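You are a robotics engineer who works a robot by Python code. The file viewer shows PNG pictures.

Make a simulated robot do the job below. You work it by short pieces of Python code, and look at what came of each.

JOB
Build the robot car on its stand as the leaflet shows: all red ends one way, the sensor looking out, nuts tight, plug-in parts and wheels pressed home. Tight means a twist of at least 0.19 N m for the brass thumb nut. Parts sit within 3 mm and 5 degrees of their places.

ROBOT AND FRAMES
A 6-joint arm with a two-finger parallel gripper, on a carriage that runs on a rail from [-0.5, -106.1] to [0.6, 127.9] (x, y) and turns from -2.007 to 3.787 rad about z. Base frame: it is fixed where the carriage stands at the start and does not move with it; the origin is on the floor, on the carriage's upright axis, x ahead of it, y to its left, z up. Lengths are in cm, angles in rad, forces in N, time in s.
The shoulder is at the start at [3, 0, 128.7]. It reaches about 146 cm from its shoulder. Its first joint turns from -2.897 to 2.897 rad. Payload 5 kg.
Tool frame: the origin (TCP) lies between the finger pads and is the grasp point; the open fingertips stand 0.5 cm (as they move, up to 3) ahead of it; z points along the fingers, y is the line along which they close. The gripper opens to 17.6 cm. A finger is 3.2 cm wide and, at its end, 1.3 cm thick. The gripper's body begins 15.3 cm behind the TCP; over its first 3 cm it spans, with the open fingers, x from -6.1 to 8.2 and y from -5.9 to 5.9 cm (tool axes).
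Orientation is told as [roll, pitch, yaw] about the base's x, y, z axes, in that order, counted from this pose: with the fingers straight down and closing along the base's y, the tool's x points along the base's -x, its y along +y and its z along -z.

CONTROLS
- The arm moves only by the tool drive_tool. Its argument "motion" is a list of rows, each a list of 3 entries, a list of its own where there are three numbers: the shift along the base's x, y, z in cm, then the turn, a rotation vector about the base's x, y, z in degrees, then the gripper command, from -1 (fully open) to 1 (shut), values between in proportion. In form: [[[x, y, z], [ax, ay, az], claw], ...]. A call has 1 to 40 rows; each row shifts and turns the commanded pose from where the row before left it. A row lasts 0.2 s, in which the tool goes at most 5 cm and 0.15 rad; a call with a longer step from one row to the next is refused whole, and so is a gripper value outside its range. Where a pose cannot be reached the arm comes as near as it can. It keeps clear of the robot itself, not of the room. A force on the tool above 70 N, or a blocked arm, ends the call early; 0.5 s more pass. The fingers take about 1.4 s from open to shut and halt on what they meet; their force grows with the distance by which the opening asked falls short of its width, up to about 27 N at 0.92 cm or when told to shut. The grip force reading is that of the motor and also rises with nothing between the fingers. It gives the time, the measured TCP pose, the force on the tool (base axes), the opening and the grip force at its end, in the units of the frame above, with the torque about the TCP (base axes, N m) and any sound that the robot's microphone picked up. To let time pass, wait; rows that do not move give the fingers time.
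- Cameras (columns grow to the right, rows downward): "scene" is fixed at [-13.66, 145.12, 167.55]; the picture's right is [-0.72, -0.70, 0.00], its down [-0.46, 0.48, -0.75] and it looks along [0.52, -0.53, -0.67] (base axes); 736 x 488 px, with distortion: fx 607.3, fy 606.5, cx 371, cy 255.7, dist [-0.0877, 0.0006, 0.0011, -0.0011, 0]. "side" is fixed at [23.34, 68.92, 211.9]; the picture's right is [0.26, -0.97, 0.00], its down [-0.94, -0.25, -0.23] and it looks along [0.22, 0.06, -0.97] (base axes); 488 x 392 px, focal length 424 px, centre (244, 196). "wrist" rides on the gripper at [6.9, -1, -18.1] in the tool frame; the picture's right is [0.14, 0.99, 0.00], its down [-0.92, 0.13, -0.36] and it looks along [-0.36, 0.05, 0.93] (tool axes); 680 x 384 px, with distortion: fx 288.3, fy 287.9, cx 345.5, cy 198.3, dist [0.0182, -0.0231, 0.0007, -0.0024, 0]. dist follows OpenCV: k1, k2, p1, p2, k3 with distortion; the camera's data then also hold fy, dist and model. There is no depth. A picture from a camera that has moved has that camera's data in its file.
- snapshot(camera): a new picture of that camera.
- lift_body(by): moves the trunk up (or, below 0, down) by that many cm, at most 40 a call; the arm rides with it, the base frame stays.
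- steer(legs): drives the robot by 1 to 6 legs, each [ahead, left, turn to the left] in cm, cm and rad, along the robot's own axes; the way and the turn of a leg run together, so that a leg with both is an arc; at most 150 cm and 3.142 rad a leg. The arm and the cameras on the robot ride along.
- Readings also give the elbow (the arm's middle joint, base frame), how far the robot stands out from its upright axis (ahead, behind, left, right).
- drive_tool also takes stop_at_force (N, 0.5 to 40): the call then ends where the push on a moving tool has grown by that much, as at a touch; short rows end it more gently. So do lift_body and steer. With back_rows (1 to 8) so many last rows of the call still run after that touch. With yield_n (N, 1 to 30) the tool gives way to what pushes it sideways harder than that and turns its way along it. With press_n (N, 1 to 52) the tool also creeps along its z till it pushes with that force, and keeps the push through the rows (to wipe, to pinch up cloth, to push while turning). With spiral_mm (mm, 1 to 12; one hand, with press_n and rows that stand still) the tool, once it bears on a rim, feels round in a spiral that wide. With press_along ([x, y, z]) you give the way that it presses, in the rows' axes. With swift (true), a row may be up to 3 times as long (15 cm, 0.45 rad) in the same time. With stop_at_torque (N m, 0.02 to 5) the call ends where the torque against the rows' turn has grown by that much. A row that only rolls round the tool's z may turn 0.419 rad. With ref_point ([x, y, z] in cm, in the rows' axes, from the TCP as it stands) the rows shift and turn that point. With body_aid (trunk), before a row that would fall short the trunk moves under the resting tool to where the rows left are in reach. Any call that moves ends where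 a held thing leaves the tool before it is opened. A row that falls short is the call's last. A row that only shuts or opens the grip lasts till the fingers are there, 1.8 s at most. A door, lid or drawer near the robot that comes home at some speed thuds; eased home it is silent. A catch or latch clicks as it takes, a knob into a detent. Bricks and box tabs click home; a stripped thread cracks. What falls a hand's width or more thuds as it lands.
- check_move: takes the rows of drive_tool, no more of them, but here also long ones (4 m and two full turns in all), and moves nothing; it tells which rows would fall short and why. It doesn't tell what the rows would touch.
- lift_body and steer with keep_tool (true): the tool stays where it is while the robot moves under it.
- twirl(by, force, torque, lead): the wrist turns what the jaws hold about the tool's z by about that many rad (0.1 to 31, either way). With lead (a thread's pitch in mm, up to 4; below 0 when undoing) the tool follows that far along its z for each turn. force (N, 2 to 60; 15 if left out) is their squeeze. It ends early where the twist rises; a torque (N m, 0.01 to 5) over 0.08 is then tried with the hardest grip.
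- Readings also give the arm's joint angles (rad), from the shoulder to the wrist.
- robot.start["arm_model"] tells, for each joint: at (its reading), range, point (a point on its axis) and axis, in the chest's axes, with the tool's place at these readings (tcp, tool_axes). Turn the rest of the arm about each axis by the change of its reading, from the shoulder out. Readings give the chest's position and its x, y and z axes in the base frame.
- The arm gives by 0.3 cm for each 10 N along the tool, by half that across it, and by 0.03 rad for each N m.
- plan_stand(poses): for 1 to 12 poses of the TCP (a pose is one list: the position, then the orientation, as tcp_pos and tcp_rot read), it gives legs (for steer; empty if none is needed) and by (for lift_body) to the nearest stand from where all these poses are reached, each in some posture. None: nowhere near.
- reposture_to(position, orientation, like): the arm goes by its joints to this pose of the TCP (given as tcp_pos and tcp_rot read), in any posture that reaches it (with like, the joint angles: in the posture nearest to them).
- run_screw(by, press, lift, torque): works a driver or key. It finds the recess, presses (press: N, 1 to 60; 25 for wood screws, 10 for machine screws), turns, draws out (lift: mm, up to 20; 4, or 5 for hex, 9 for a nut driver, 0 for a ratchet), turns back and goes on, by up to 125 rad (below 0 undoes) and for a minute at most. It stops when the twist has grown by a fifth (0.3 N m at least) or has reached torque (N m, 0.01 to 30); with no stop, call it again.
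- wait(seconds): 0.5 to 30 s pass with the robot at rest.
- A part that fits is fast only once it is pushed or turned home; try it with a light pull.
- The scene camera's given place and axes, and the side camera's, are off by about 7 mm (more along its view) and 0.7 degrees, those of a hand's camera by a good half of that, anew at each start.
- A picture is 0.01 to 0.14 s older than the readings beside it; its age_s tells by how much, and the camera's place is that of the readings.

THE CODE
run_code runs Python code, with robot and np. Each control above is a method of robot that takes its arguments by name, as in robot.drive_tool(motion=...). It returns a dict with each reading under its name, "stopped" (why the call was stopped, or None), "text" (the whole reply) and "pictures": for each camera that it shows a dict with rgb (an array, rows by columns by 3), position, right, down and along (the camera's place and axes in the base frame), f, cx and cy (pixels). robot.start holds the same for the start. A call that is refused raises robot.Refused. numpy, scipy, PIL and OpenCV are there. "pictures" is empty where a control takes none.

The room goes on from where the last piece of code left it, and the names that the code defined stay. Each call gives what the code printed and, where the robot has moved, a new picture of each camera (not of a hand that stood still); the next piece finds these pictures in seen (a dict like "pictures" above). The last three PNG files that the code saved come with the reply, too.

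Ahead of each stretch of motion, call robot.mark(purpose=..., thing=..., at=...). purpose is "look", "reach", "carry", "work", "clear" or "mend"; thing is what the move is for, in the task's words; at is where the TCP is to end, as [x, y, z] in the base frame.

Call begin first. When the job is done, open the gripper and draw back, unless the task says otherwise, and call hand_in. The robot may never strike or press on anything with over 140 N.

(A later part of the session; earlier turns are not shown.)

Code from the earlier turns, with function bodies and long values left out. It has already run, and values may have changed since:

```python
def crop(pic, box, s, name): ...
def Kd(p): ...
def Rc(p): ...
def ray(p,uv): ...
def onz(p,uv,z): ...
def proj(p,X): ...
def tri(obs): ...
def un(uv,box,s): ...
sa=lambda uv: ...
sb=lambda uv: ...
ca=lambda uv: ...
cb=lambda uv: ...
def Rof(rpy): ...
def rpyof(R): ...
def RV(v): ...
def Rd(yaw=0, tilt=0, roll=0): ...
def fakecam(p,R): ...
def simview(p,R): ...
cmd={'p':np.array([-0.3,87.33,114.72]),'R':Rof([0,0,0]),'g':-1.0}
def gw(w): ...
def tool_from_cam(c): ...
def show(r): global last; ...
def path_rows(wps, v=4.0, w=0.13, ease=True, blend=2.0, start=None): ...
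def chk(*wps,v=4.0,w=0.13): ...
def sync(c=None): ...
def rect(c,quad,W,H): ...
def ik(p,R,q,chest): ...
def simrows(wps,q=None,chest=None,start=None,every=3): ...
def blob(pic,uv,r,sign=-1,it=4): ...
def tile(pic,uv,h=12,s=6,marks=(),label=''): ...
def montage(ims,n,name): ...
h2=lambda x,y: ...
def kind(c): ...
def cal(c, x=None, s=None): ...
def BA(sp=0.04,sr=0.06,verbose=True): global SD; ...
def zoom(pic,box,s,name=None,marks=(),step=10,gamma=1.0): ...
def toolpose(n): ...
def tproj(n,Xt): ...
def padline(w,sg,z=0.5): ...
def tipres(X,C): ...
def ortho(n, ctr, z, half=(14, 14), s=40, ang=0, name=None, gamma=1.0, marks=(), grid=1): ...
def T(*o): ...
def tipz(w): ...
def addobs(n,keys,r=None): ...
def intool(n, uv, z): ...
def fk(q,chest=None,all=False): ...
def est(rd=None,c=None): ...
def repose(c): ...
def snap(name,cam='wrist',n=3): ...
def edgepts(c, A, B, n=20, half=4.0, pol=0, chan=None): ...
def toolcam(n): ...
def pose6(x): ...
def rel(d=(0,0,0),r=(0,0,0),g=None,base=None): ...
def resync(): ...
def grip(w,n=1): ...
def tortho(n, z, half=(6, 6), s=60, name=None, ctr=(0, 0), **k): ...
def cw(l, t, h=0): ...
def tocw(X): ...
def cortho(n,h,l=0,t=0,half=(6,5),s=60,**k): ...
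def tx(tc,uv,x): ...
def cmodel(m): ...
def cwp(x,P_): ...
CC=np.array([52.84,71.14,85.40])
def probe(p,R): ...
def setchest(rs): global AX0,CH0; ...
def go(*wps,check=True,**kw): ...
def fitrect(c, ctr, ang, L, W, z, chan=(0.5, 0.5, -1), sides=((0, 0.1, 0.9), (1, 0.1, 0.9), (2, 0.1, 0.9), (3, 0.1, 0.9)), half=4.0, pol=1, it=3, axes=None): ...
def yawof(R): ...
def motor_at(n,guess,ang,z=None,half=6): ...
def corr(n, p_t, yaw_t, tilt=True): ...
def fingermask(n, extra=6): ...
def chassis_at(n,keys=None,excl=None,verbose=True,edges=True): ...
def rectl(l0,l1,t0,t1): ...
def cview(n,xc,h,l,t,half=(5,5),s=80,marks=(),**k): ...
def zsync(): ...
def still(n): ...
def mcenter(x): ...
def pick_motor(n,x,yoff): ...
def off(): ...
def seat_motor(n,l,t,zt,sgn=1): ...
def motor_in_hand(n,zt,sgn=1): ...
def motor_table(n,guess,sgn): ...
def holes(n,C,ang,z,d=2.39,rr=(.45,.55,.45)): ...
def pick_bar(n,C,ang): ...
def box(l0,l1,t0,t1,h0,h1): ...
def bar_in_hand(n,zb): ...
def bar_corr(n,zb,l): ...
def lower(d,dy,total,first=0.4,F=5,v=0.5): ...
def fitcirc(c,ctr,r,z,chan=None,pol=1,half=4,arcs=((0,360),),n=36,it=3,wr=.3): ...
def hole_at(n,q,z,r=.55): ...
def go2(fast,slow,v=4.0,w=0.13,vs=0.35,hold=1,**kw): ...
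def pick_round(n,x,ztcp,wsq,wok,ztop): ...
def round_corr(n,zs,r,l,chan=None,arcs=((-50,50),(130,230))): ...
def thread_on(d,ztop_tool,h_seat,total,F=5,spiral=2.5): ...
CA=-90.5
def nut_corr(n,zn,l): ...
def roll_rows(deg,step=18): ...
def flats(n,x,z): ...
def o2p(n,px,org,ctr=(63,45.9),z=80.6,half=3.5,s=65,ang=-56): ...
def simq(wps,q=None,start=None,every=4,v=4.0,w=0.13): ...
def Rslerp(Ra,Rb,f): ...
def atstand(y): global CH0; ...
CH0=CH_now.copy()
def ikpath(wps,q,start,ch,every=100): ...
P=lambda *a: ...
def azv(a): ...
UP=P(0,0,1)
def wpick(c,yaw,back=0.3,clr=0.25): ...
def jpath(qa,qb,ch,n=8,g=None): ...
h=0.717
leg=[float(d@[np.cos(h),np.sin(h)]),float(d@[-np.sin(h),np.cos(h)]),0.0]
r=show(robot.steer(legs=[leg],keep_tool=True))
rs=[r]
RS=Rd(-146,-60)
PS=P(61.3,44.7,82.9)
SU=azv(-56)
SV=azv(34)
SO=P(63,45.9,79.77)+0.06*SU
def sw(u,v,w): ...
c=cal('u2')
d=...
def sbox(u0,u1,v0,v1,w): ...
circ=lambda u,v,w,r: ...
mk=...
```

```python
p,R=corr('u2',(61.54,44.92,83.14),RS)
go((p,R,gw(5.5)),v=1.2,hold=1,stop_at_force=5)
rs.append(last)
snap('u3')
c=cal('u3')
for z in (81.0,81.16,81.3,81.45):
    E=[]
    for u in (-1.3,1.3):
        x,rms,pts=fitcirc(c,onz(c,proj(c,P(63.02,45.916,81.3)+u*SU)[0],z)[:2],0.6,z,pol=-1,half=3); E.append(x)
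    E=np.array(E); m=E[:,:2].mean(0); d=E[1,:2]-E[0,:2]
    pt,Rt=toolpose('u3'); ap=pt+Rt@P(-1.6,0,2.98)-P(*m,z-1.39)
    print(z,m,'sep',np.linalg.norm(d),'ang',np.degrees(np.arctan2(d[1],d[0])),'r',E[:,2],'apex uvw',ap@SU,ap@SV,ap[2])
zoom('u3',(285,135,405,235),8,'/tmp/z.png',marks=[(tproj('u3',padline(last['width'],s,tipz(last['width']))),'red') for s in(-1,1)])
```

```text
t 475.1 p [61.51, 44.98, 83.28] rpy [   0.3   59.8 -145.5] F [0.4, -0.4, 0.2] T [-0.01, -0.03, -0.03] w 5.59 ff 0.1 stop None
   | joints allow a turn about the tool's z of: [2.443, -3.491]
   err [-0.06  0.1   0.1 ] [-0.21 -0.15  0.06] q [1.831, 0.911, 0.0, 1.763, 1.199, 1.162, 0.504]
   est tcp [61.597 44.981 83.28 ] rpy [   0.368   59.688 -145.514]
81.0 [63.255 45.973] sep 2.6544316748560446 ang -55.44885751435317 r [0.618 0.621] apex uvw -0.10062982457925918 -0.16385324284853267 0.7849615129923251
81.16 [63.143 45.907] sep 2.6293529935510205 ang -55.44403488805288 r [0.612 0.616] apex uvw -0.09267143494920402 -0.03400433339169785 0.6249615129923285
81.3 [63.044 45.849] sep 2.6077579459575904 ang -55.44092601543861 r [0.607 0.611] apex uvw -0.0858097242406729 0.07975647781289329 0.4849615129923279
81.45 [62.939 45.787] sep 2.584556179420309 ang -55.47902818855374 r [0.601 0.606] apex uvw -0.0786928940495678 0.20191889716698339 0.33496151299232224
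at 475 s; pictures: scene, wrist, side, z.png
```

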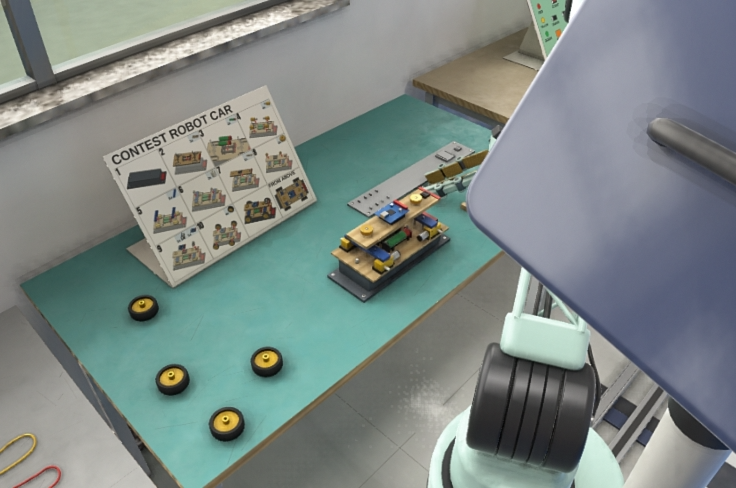

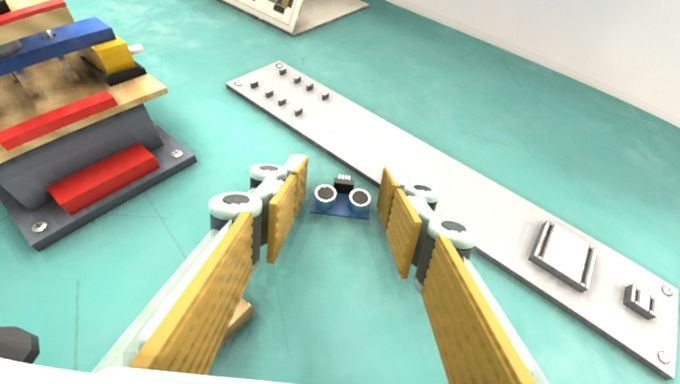

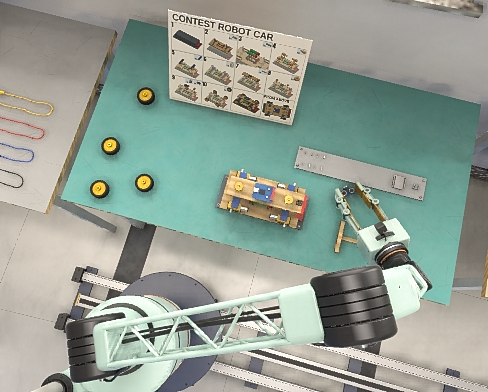

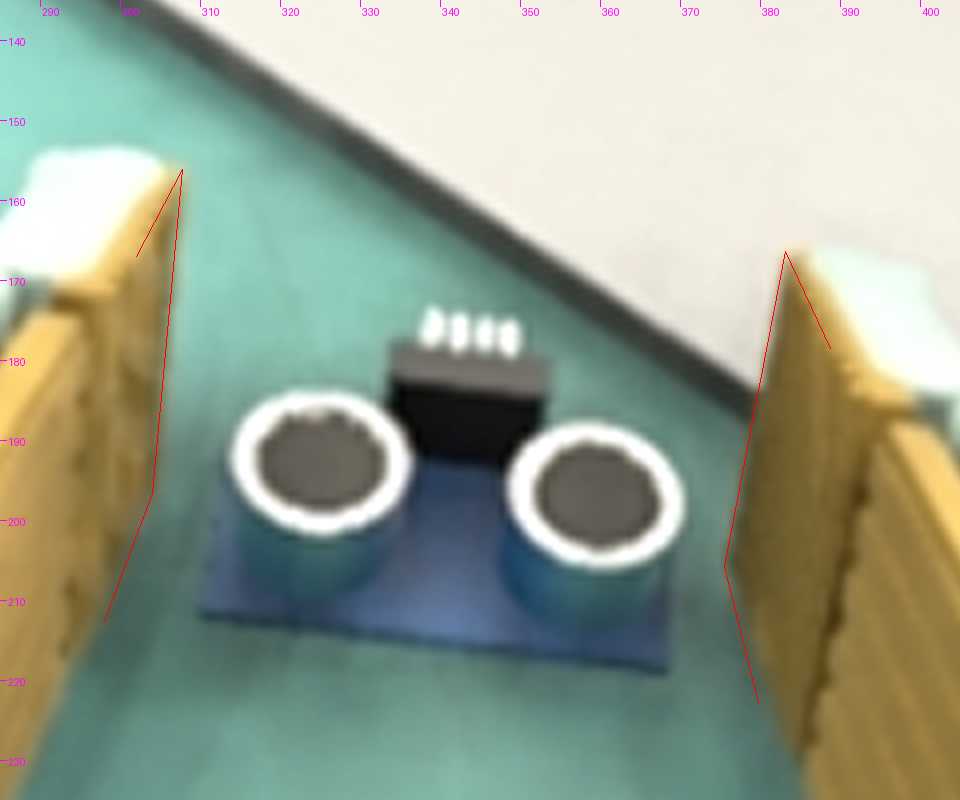

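```python
go(rel(P(0,0,-0.12)-0.05*SV+0.05*SU,g=gw(4.9)),v=0.2)
grip(3.0)
snap('u4')
def sensor_in_tool(n,x0=None,show_=None):
    # pose of the sensor in the tool's frame from both eyes' dark discs; tilt taken from the model
    tc=toolcam(n); return tc
c=cal('u4')
for z in (81.16,81.3,81.45):
    E=[]
    for u in (-1.3,1.3):
        x,rms,pts=fitcirc(c,onz(c,proj(c,P(63.0,45.9,81.3)+u*SU)[0],z)[:2],0.6,z,pol=-1,half=3); E.append(x)
    E=np.array(E); m=E[:,:2].mean(0); d=E[1,:2]-E[0,:2]
    pt,Rt=toolpose('u4'); ap=pt+Rt@P(-1.6,0,2.98)-P(*m,z-1.39)
    print(z,m,'sep',np.linalg.norm(d),'ang',np.degrees(np.arctan2(d[1],d[0])),'r',E[:,2],'apex uvw',ap@SU,ap@SV,ap[2],'tool',Rt.T@(P(*m,z)-pt))
zoom('u4',(285,135,405,235),8,'/tmp/z.png')
```

```text
t 475.8 p [61.68, 44.91, 83.06] rpy [   0.3   59.8 -145.5] F [-0.2, -0.7, 0.2] T [0.05, -0.02, 0.0] w 4.81 ff 0.1 stop None
   | joints allow a turn about the tool's z of: [2.443, -3.491]
   err [0.12 0.1  0.  ] [-0.21 -0.15  0.06] q [1.831, 0.913, 0.0, 1.761, 1.199, 1.162, 0.504]
t 476.6 p [61.68, 44.91, 83.05] rpy [   0.3   59.8 -145.5] F [0.1, 0.1, -0.5] T [0.02, 0.0, -0.01] w 4.16 ff 26.6 stop None
   | mean force: [0.24, 0.25, 0.02] | joints allow a turn about the tool's z of: [2.443, -3.491]
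   est tcp [61.662 44.928 83.141] rpy [   0.33    59.713 -145.585]
81.16 [63.158 45.912] sep 2.6456650903968972 ang -55.30977500574495 r [0.619 0.616] apex uvw -0.017006578605946333 -0.024238959403322623 0.48658946386451873 tool [-0.808  0.02   2.545]
81.3 [63.06  45.852] sep 2.6239263055412776 ang -55.3390461852952 r [0.613 0.612] apex uvw -0.011578857753489538 0.09037850725949402 0.34658946386451817 tool [-0.745  0.014  2.376]
81.45 [62.955 45.79 ] sep 2.5998919081324123 ang -55.32451749797084 r [0.608 0.606] apex uvw -0.004563755868641849 0.21286476381343583 0.19658946386451248 tool [-0.677  0.008  2.194]
at 477 s; pictures: scene, wrist, side, z.png
```

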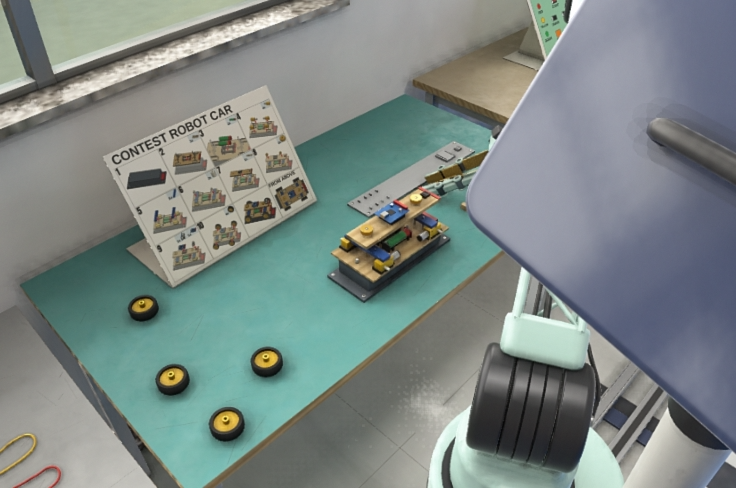

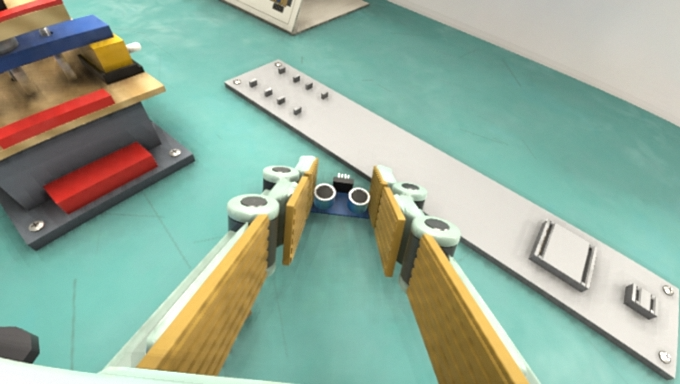

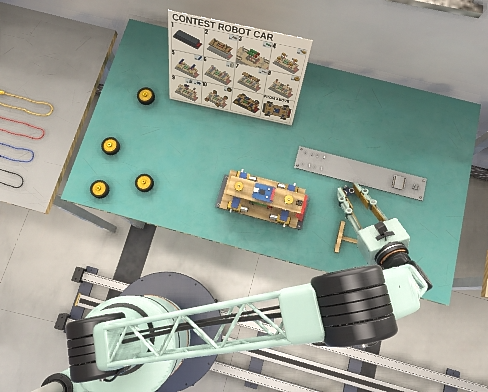

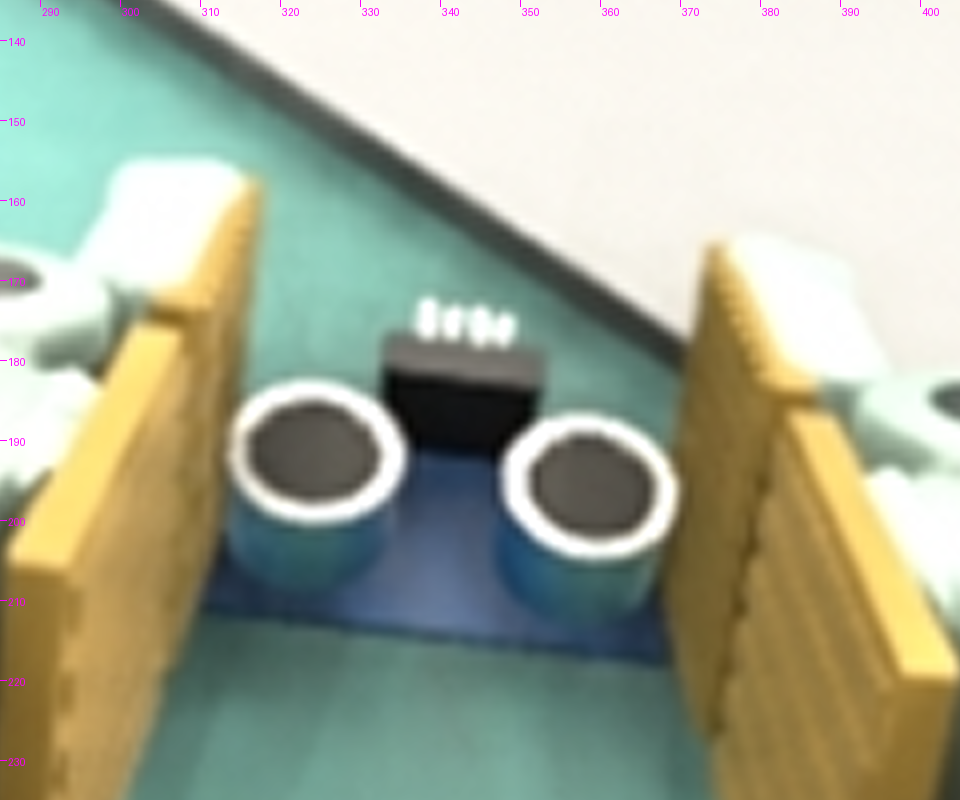

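```python
setchest(rs)
pt,Rt=toolpose('u4')
MS=Rt.T@np.c_[azv(-55.4),azv(34.6),UP]   # sensor axes u,v,w in the tool frame
EY=P(-0.72,0.01,2.31)
st_=lambda u,v,w:EY+MS@P(u,v+0.19,w-1.39)
PIN=st_(0,1.91,0.765); print(PIN,MS)
def plugR(a=-90.3):
    W=azv(a);V=-UP;U=np.cross(V,W); return np.c_[U,V,W]@MS.T
RP=plugR(); print(np.degrees(rpyof(RP)))
PP=cw(10.65,0,6.62)-RP@PIN; print('touch pose',PP)
qa,e=ik(cmd['p']+P(0,0,8),cmd['R'],np.array(last['joint angles']),CH0)
qb,e=ik(PP+P(0,-2,5.5),RP,P(1.58,0.6,0,1.75,0.36,1.22,-2.62),CH0); print(qa,qb,e)
W=[(cmd['p']+P(0,0,4),cmd['R'],None)]+jpath(qa,qb,CH0,8)+[(PP+P(0,0,2.0),RP,None)]
for p,R,g in W: print(np.round(p,1),np.round(np.degrees(rpyof(R))),np.round(p+R@P(6.9,-1,-18.1),1))
simq(W,w=0.14)
rows,end=path_rows(W,4,0.14); print(len(rows),robot.check_move(motion=rows)['text'])
```

```text
[-0.201 -0.009  4.438] [[ 0.002  0.504  0.864]
 [ 1.    -0.008  0.003]
 [ 0.009  0.863 -0.504]]
[  0.544 -30.286  89.592]
touch pose [52.763 58.079 95.751]
[1.833 0.815 0.    1.757 1.159 1.204 0.611] [ 1.598  0.576  0.     1.665  0.331  1.34  -2.595] 2.3817758846242053e-07
[61.6 44.8 87.1] [  -0.   60. -146.] [ 50.9  38.8 102.1]
[61.2 47.6 92.3] [  32.   50. -100.] [ 49.6  42.7 107.1]
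[60.5 50.  93.5] [ 46.  32. -71.] [ 47.8  45.  107.3]
[59.6 52.  94.7] [ 49.  13. -48.] [ 46.1  45.6 107.2]
[58.4 53.6 95.9] [ 46.  -4. -27.] [ 45.3  44.8 107.1]
[57.1 54.8 97. ] [ 39. -19.  -2.] [ 45.8  43.1 107.6]
[55.7 55.6 98.3] [ 27. -28.  26.] [ 47.6  41.5 108.8]
[54.2 56.1 99.7] [ 13. -32.  58.] [ 50.5  40.6 110.8]
[ 52.8  56.1 101.3] [  1. -30.  90.] [ 53.8  41.  113.4]
[52.8 58.1 97.8] [  1. -30.  90.] [ 53.8  43.  109.9]
0 [61.6 44.8 84.8] [1.83 0.89 1.76 1.19 1.17 0.53]  
4 [61.2 47.3 91.8] [1.81 0.79 1.75 1.07 1.22 0.25]  
8 [60.5 50.  93.5] [ 1.77  0.75  1.73  0.95  1.24 -0.19]  
12 [59.4 52.2 94.8] [ 1.74  0.72  1.72  0.84  1.26 -0.64]  
16 [58.1 53.9 96.1] [ 1.71  0.69  1.71  0.72  1.28 -1.09]  
20 [56.6 55.1 97.5] [ 1.68  0.66  1.69  0.6   1.3  -1.54]  
24 [54.9 55.8 99. ] [ 1.64  0.62  1.68  0.49  1.32 -1.99]  
28 [ 53.3  56.1 100.7] [ 1.61  0.59  1.66  0.37  1.34 -2.45]  
31 [52.8 58.1 97.8] [ 1.58  0.59  1.73  0.35  1.26 -2.61]  
max joint step 0.12
32 every row is in reach
at 477 s; pictures: scene, wrist, side
```

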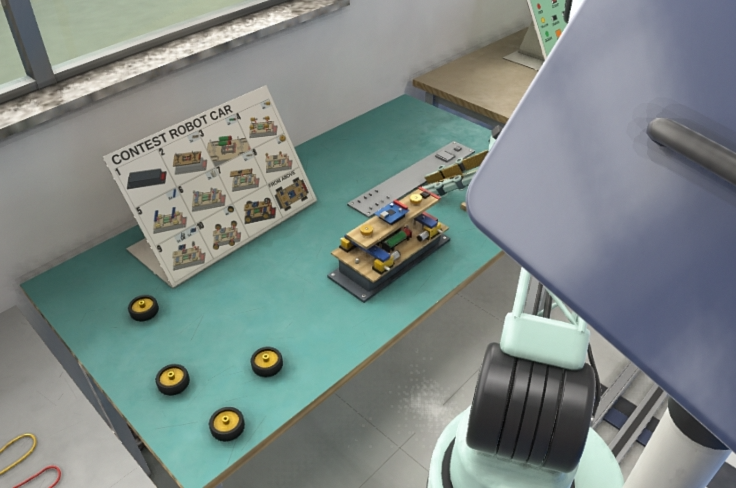

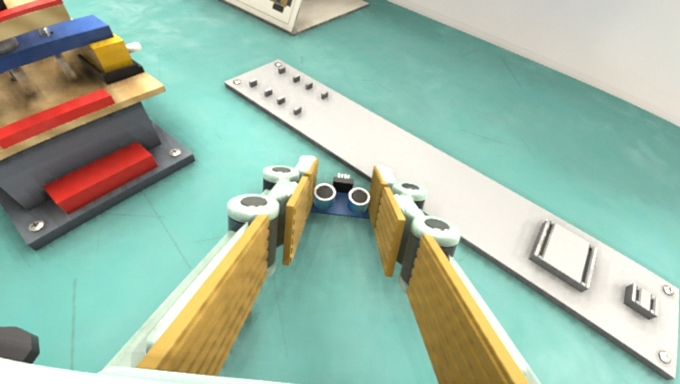

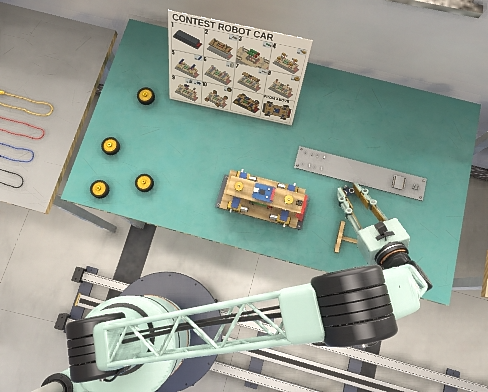

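```python
robot.mark(purpose='carry',thing='sensor',at=list(np.round(PP,2)))
W=[(cmd['p']+P(0,0,4),cmd['R'],None)]+[(p+UP*d,R,g) for (p,R,g),d in zip(jpath(qa,qb,CH0,8),(0.3,0.7,1,1,0.8,0.3,-0.4,-1.3))]+[(PP+P(0,0,1.8),RP,None)]
go(*W,w=0.14,hold=1)
rs.append(last)
snap('u5'); snap('s_c','scene')
c=cal('u5'); pt,Rt=toolpose('u5')
def sockmarks(c,xc,h=6.62):
    return [(proj(c,cwp(xc,[[9.82,-.75,h],[11.6,-.75,h],[11.6,.75,h],[9.82,.75,h],[9.82,-.75,h]])),'yellow')]+[(proj(c,cwp(xc,[[l,-.5,h],[l,.5,h]])),'red') for l in(10.13,11.13)]
def sensmarks(n):
    return [(tproj(n,[st_(-.8,.83,1.5),st_(.8,.83,1.5),st_(.8,1.31,1.5),st_(-.8,1.31,1.5),st_(-.8,.83,1.5)]),'cyan'),(tproj(n,[st_(-.45,1.91,1.28),st_(.45,1.91,1.28)]),'red')]
zoom('u5',(300,125,390,215),11,'/tmp/z.png',marks=sockmarks(c,(CC[0],CC[1],CA))+sensmarks('u5'))
zoom('s_c',(395,160,455,215),16,'/tmp/z2.png')
```

```text
t 483.6 p [52.78, 58.16, 97.41] rpy [  0.7 -30.3  89.6] F [-0.1, 0.1, 0.6] T [-0.02, 0.01, -0.01] w 4.16 ff 26.4 stop None
   | joints allow a turn about the tool's z of: [5.585, -0.349]
   err [ 0.02  0.08 -0.14] [-0.03  0.12  0.03] q [1.58, 0.592, 0.0, 1.735, 0.346, 1.257, -2.609]
   est tcp [52.786 58.177 97.455] rpy [  0.723 -30.332  89.507]
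at 484 s; pictures: scene, wrist, side, z.png, z2.png
```

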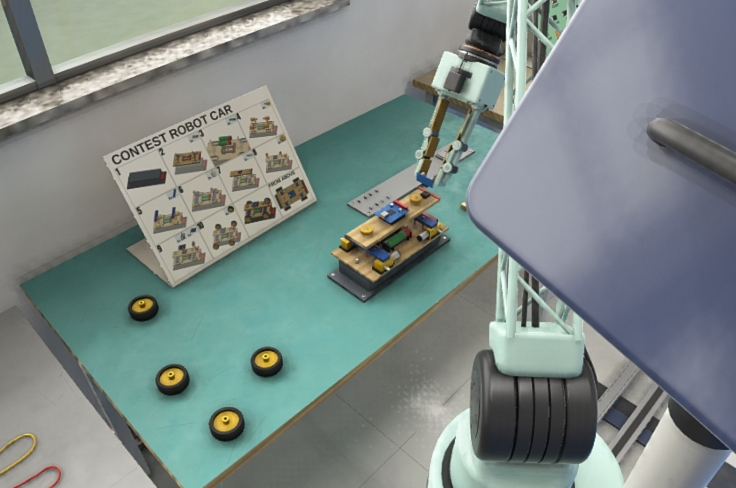

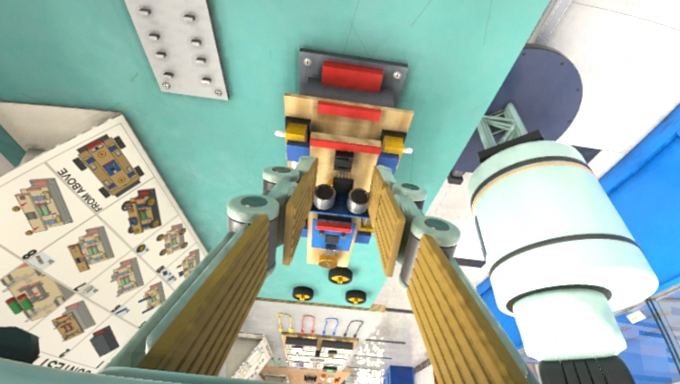

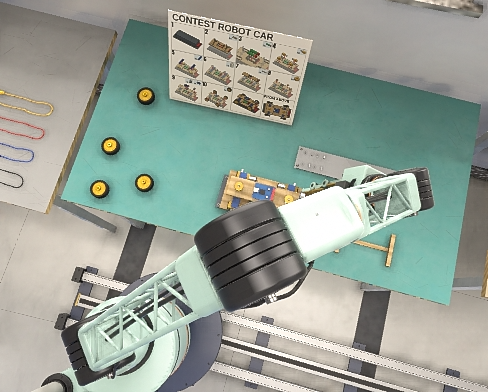

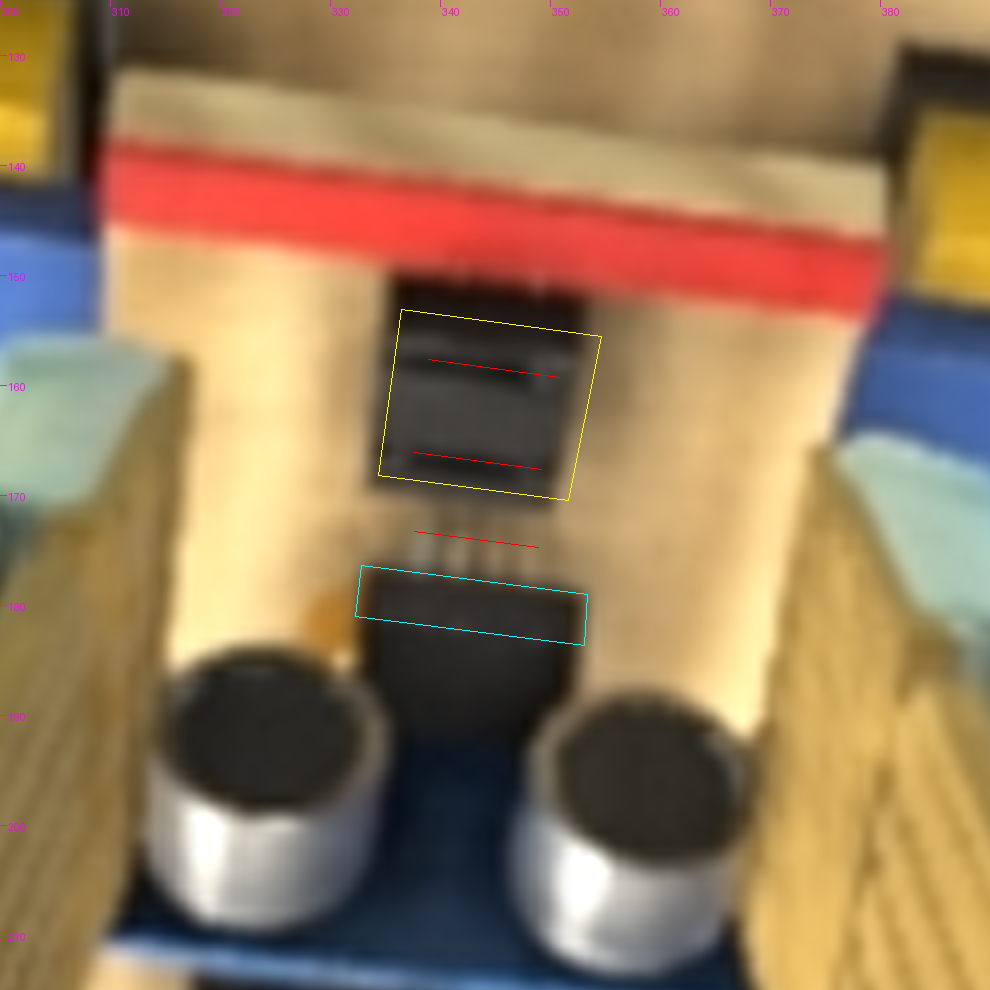

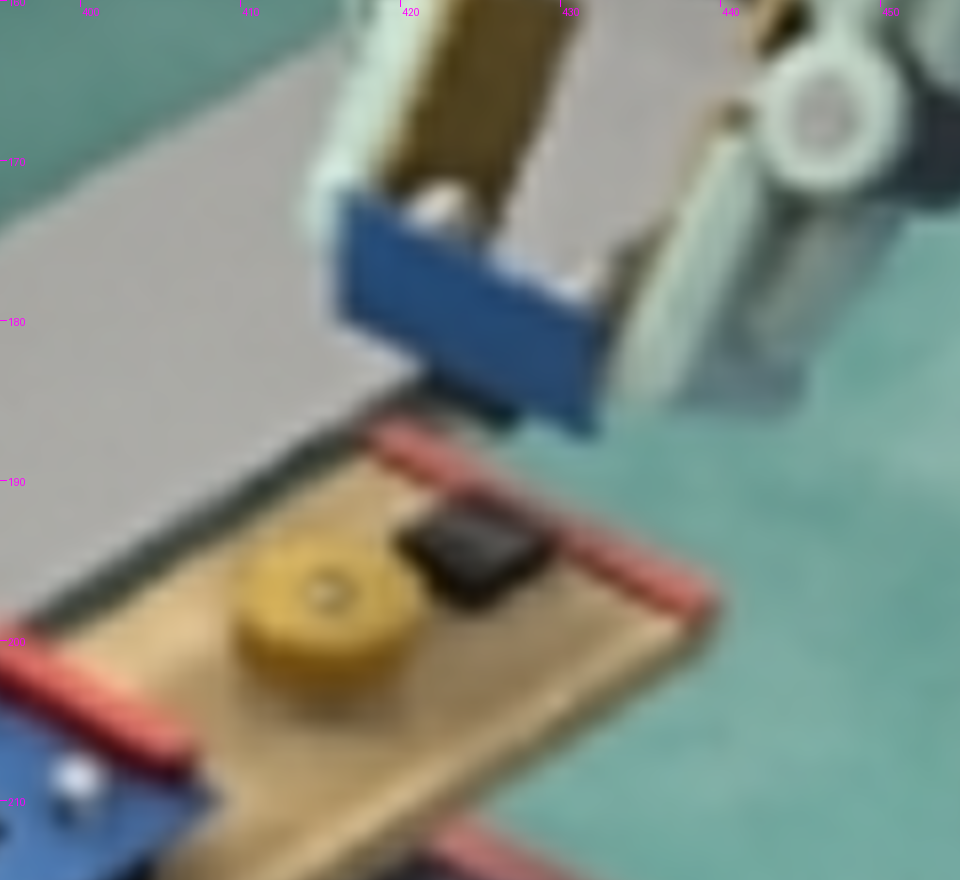

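```python
cs=cal('s_c'); pt,Rt=toolpose('u5'); xc0=(CC[0],CC[1],CA)
tw=lambda L:pt+np.array(L)@Rt.T
mk=[(proj(cs,tw([st_(-2.25,-1.22,0),st_(2.25,-1.22,0),st_(2.25,.87,0),st_(-2.25,.87,0),st_(-2.25,-1.22,0)])),'yellow'),
    (proj(cs,tw([st_(-.8,.87,0),st_(-.8,1.31,0),st_(.8,1.31,0),st_(.8,.87,0)])),'cyan'),
    (proj(cs,cwp(xc0,[[0,2.9,5.99],[12.55,2.9,5.99],[12.55,-2.9,5.99],[0,-2.9,5.99]])),'cyan'),(proj(cs,cwp(xc0,[7.5,0,7.23])),'red')]+sockmarks(cs,xc0)
zoom('s_c',(405,165,445,210),22,'/tmp/z2.png',marks=mk,gamma=0.7)
# socket seen from above in the earlier pictures
ims=[cview(n,xc0,6.62,10.65,0,half=(2.5,2.5),s=100,gamma=0.55) for n in ('u0','u1','c6','u5')]
montage(ims,2,'/tmp/m.png')
```

```text
at 484 s; pictures: z2.png, m.png
```

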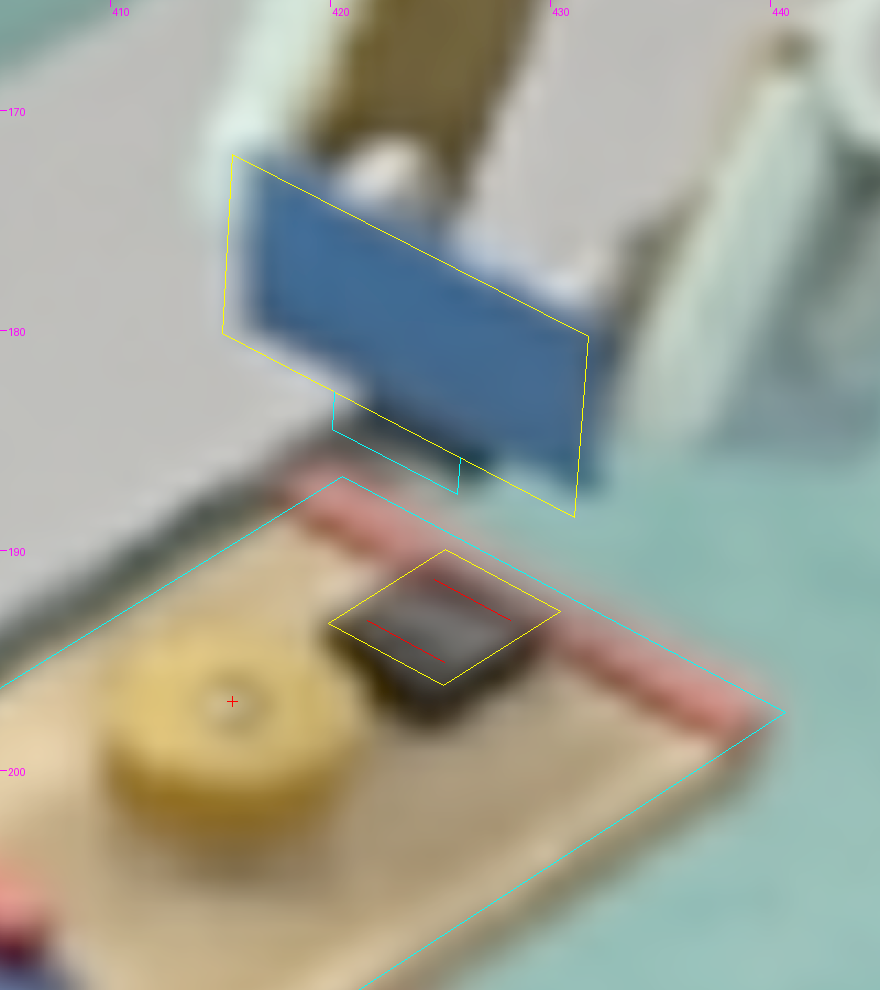

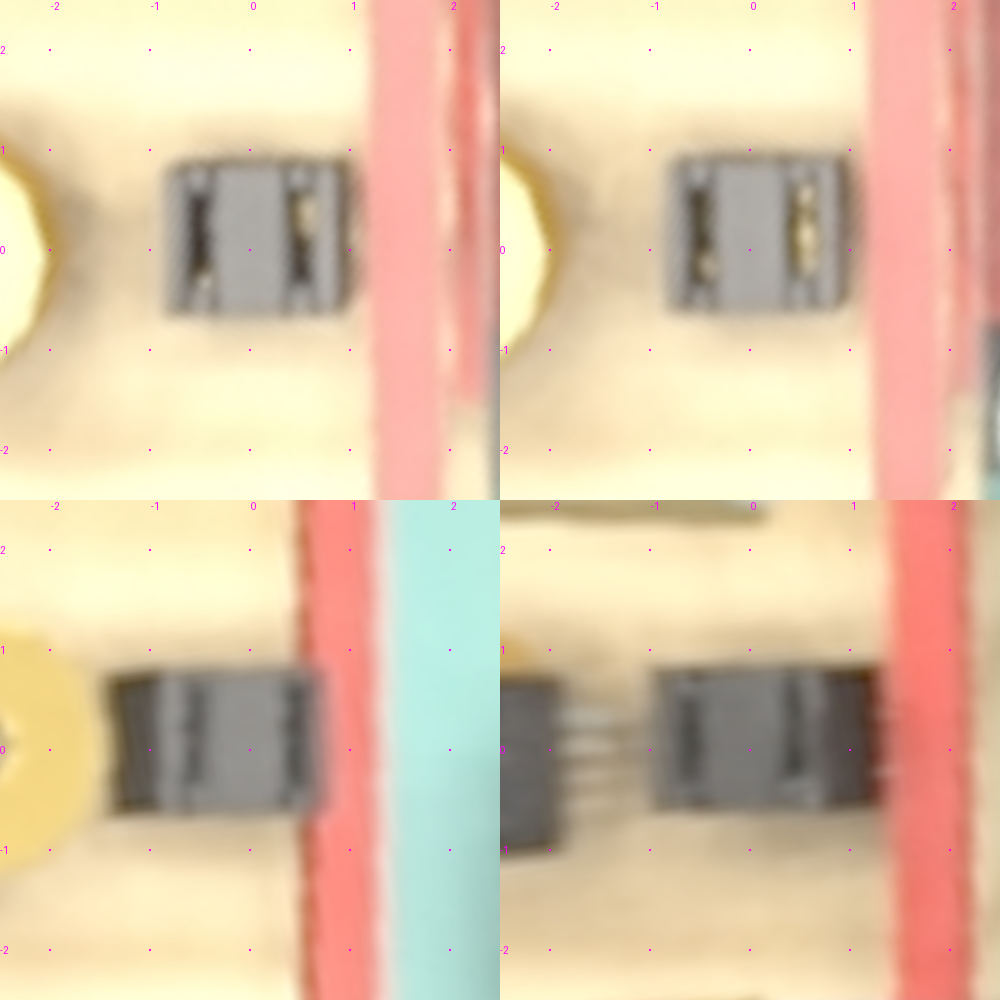

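```python
d=pt+Rt@PIN-cw(10.65,0,6.62)+P(-0.11,-0.20,0.07); print('pins - socket',d)
robot.mark(purpose='work',thing='sensor',at=list(np.round(PP-P(0,0,0.6),2)))
go(rel(P(-d[0]*0.85,-d[1]*0.85,-(d[2]-0.35))),v=0.5,hold=1,stop_at_force=4)
rs.append(last)
snap('u6'); snap('s_d','scene',5)
c=cal('u6'); pt,Rt=toolpose('u6'); print(pt+Rt@PIN-cw(10.65,0,6.62))
zoom('u6',(315,150,375,205),16,'/tmp/z.png',marks=sockmarks(c,xc0)+sensmarks('u6'),gamma=0.6)
zoom('u6',(315,150,375,205),16,'/tmp/z1.png',gamma=0.6)
cs=cal('s_d')
mk=[(proj(cs,tw([st_(-2.25,-1.22,0),st_(2.25,-1.22,0),st_(2.25,.87,0),st_(-2.25,.87,0),st_(-2.25,-1.22,0)])),'yellow'),
    (proj(cs,tw([st_(-.8,.87,0),st_(-.8,1.31,0),st_(.8,1.31,0),st_(.8,.87,0)])),'cyan'),(proj(cs,cwp(xc0,[7.5,0,7.23])),'red')]+sockmarks(cs,xc0)
zoom('s_d',(405,170,445,210),22,'/tmp/z2.png',marks=mk,gamma=0.7)
```

```text
pins - socket [-0.097 -0.099  1.775]
t 484.9 p [52.83, 58.18, 96.08] rpy [  0.5 -30.2  89.7] F [-0.3, -0.1, -0.5] T [-0.01, -0.01, -0.02] w 4.16 ff 27.3 stop None
   | joints allow a turn about the tool's z of: [5.585, -0.349]
   err [-0.02  0.02 -0.05] [-0.09 -0.02  0.12] q [1.58, 0.604, 0.0, 1.747, 0.351, 1.229, -2.621]
   est tcp [52.859 58.168 96.025] rpy [  0.463 -30.185  89.647]
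[0.1   0.083 0.269]
at 485 s; pictures: scene, wrist, side, z.png, z1.png, z2.png
```

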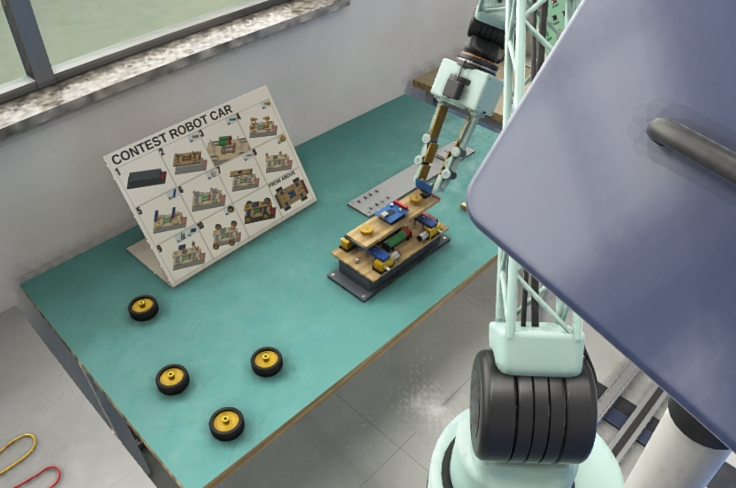

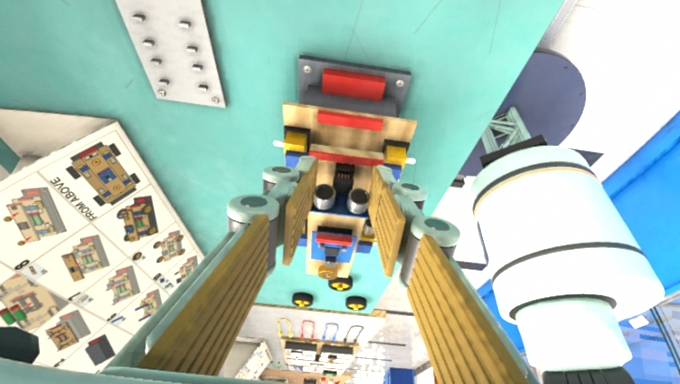

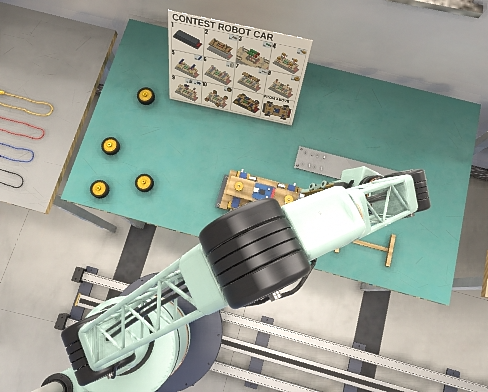

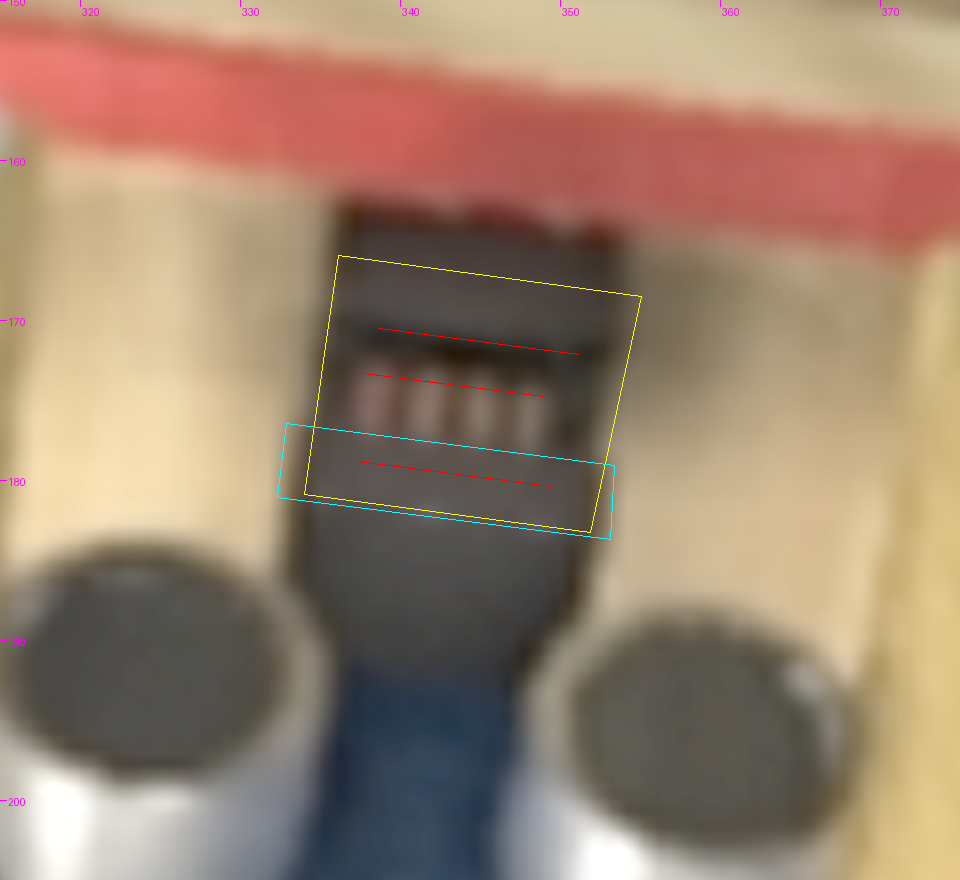

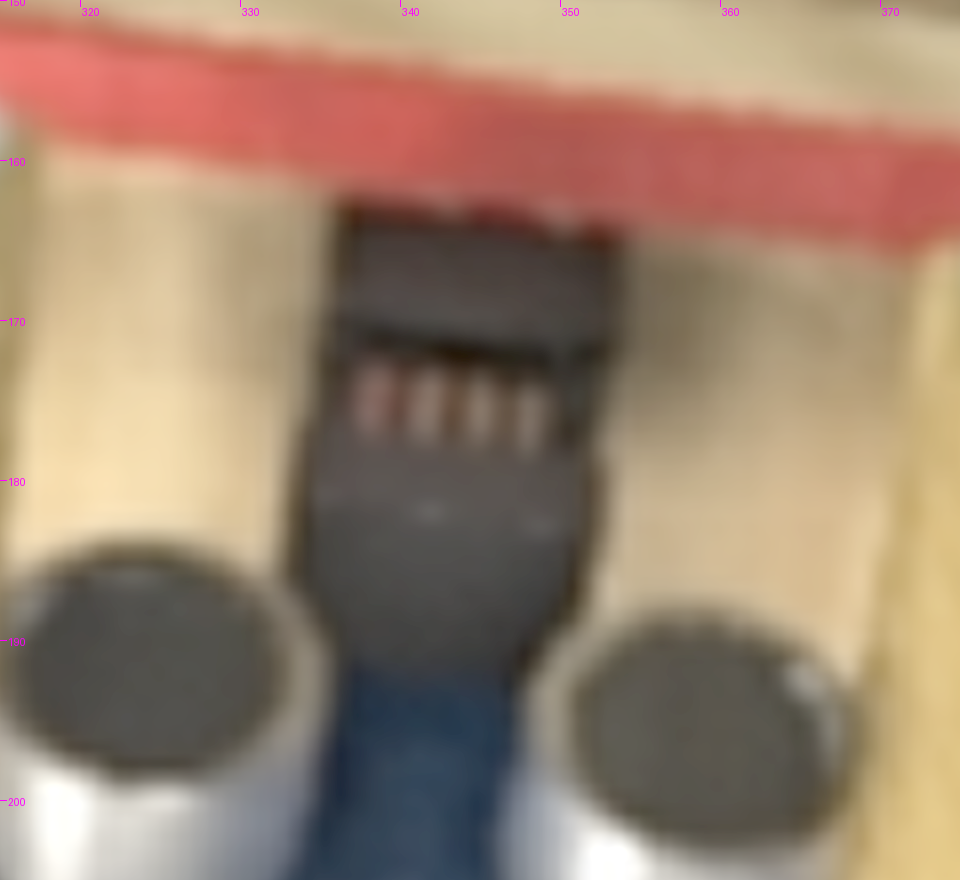

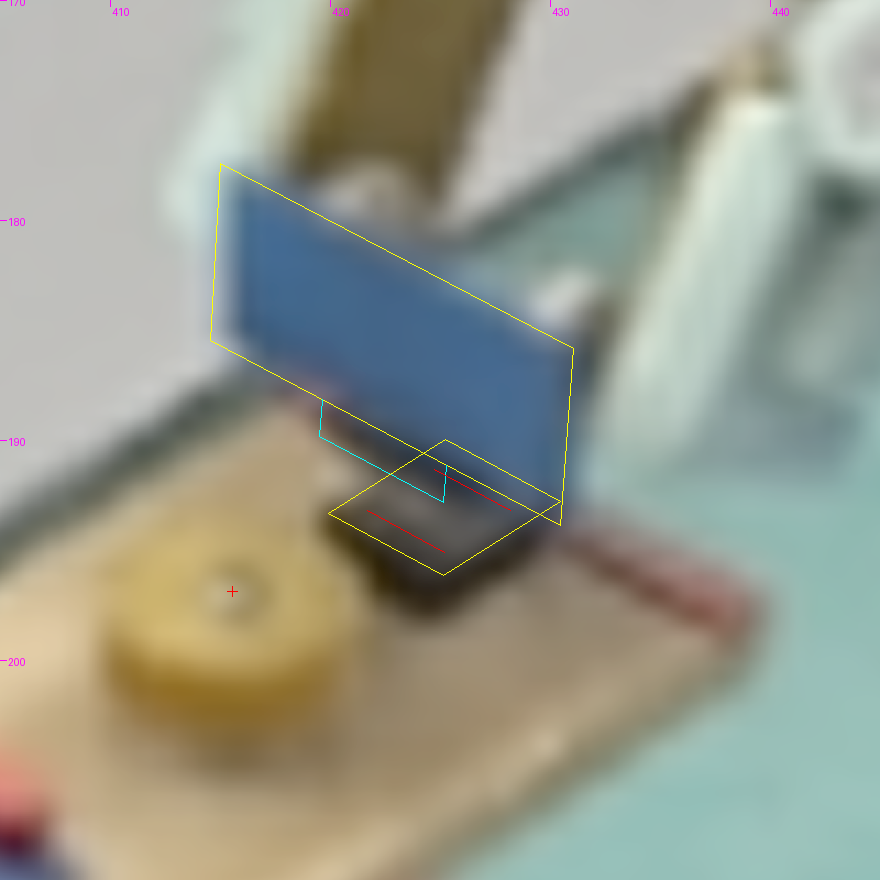

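```python
r=lower((0,0.12,0),0,1.1,first=0.08,F=4,v=0.16)
rs.append(last)
snap('u7')
c=cal('u7'); pt,Rt=toolpose('u7'); print(pt+Rt@PIN-cw(10.65,0,6.62))
zoom('u7',(315,150,375,205),16,'/tmp/z1.png',gamma=0.6)
```

```text
t 487.1 p [52.87, 58.32, 95.27] rpy [  0.5 -30.2  89.7] F [-0.8, -1.3, 0.9] T [0.06, -0.03, 0.0] w 4.16 ff 26.8 stop stopped in row 9: the force on the tool changed by as much as was asked; the commanded pose now lies on the row's line, as far along as the tool got
   | joints allow a turn about the tool's z of: [5.585, -0.349] | heard: snap | stopped in row 9: the force on the tool changed by as much as was asked; the commanded pose now lies on the row's line, as far along as the tool got
   err [0.02 0.04 0.24] [-0.09 -0.02  0.12] q [1.58, 0.611, 0.0, 1.752, 0.353, 1.218, -2.627]
   est tcp [52.874 58.225 95.316] rpy [  0.404 -30.222  89.73 ]
[ 0.116  0.142 -0.439]
at 487 s; pictures: scene, wrist, side, z1.png
```

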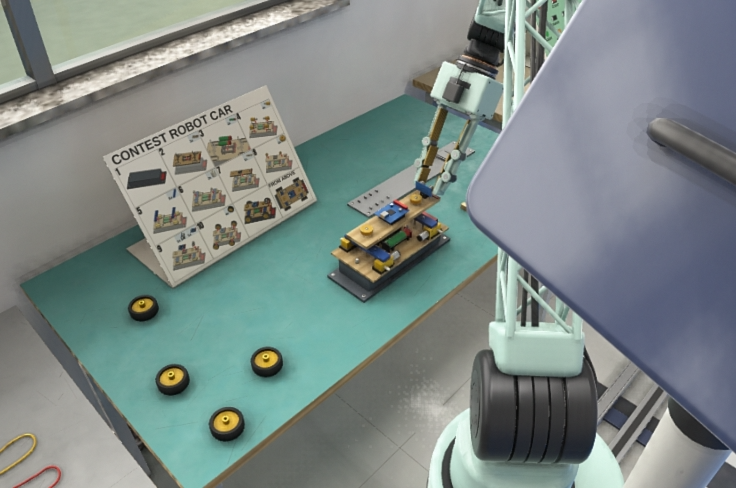

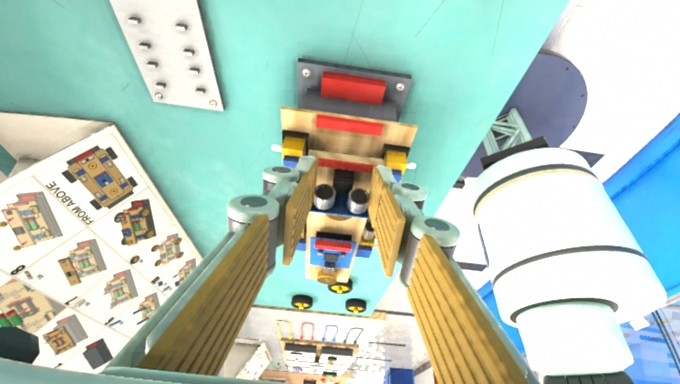

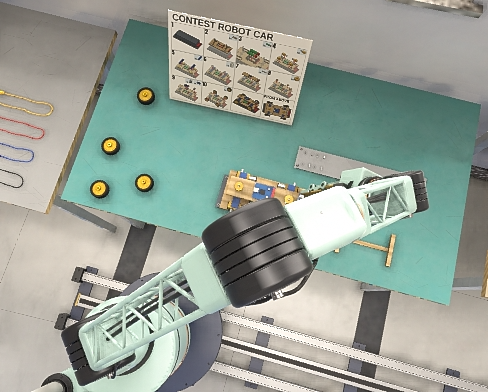

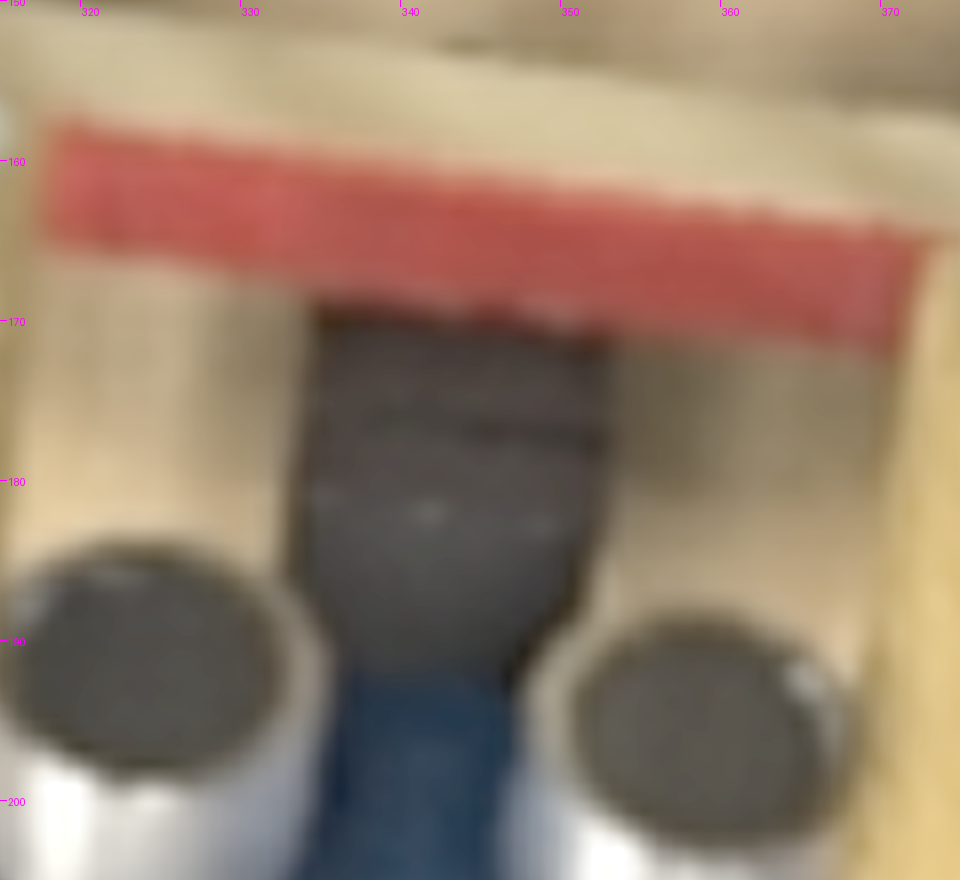

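```python
z0=est()[0][2]
r=go(rel((0,0,-0.7)),v=0.12,ease=False,stop_at_force=12); zsync(); print('sank',z0-est()[0][2])
snap('u8')
r=go(rel((0,0,0.3)),v=0.05,ease=False,stop_at_force=2.5); zsync(); print('rose',est()[0][2]-z0)
snap('u9')
montage([zoom(n,(315,150,375,205),8,gamma=0.6) for n in('u7','u8','u9')],3,'/tmp/m.png')
```

```text
t 488.8 p [52.86, 58.29, 95.26] rpy [  0.3 -30.6  89.8] F [1.2, -1.0, 0.0] T [0.07, 0.04, -0.01] w 4.16 ff 26.8 stop stopped in row 5: the force on the tool changed by as much as was asked; the commanded pose now lies on the row's line, as far along as the tool got
   | joints allow a turn about the tool's z of: [5.585, -0.349] | stopped in row 5: the force on the tool changed by as much as was asked; the commanded pose now lies on the row's line, as far along as the tool got
   err [0.01 0.01 0.64] [ 0.31 -0.22  0.06] q [1.581, 0.614, 0.0, 1.749, 0.356, 1.225, -2.63]
sank 0.007893344270712532
   est tcp [52.889 58.206 95.306] rpy [  0.342 -30.627  89.772]
t 489.8 p [52.84, 58.29, 95.27] rpy [  0.4 -30.4  89.8] F [0.2, 0.0, 0.0] T [-0.01, -0.05, 0.04] w 4.16 ff 26.2 stop stopped in row 2: the force on the tool changed by as much as was asked; the commanded pose now lies on the row's line, as far along as the tool got
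   | joints allow a turn about the tool's z of: [5.585, -0.349] | stopped in row 2: the force on the tool changed by as much as was asked; the commanded pose now lies on the row's line, as far along as the tool got
   err [-0.01  0.01 -0.34] [ 0.08 -0.12  0.12] q [1.581, 0.611, 0.0, 1.752, 0.354, 1.218, -2.628]
rose 0.005065591117286772
   est tcp [52.842 58.166 95.288] rpy [  0.326 -30.276  89.726]
at 490 s; pictures: scene, wrist, side, m.png
```

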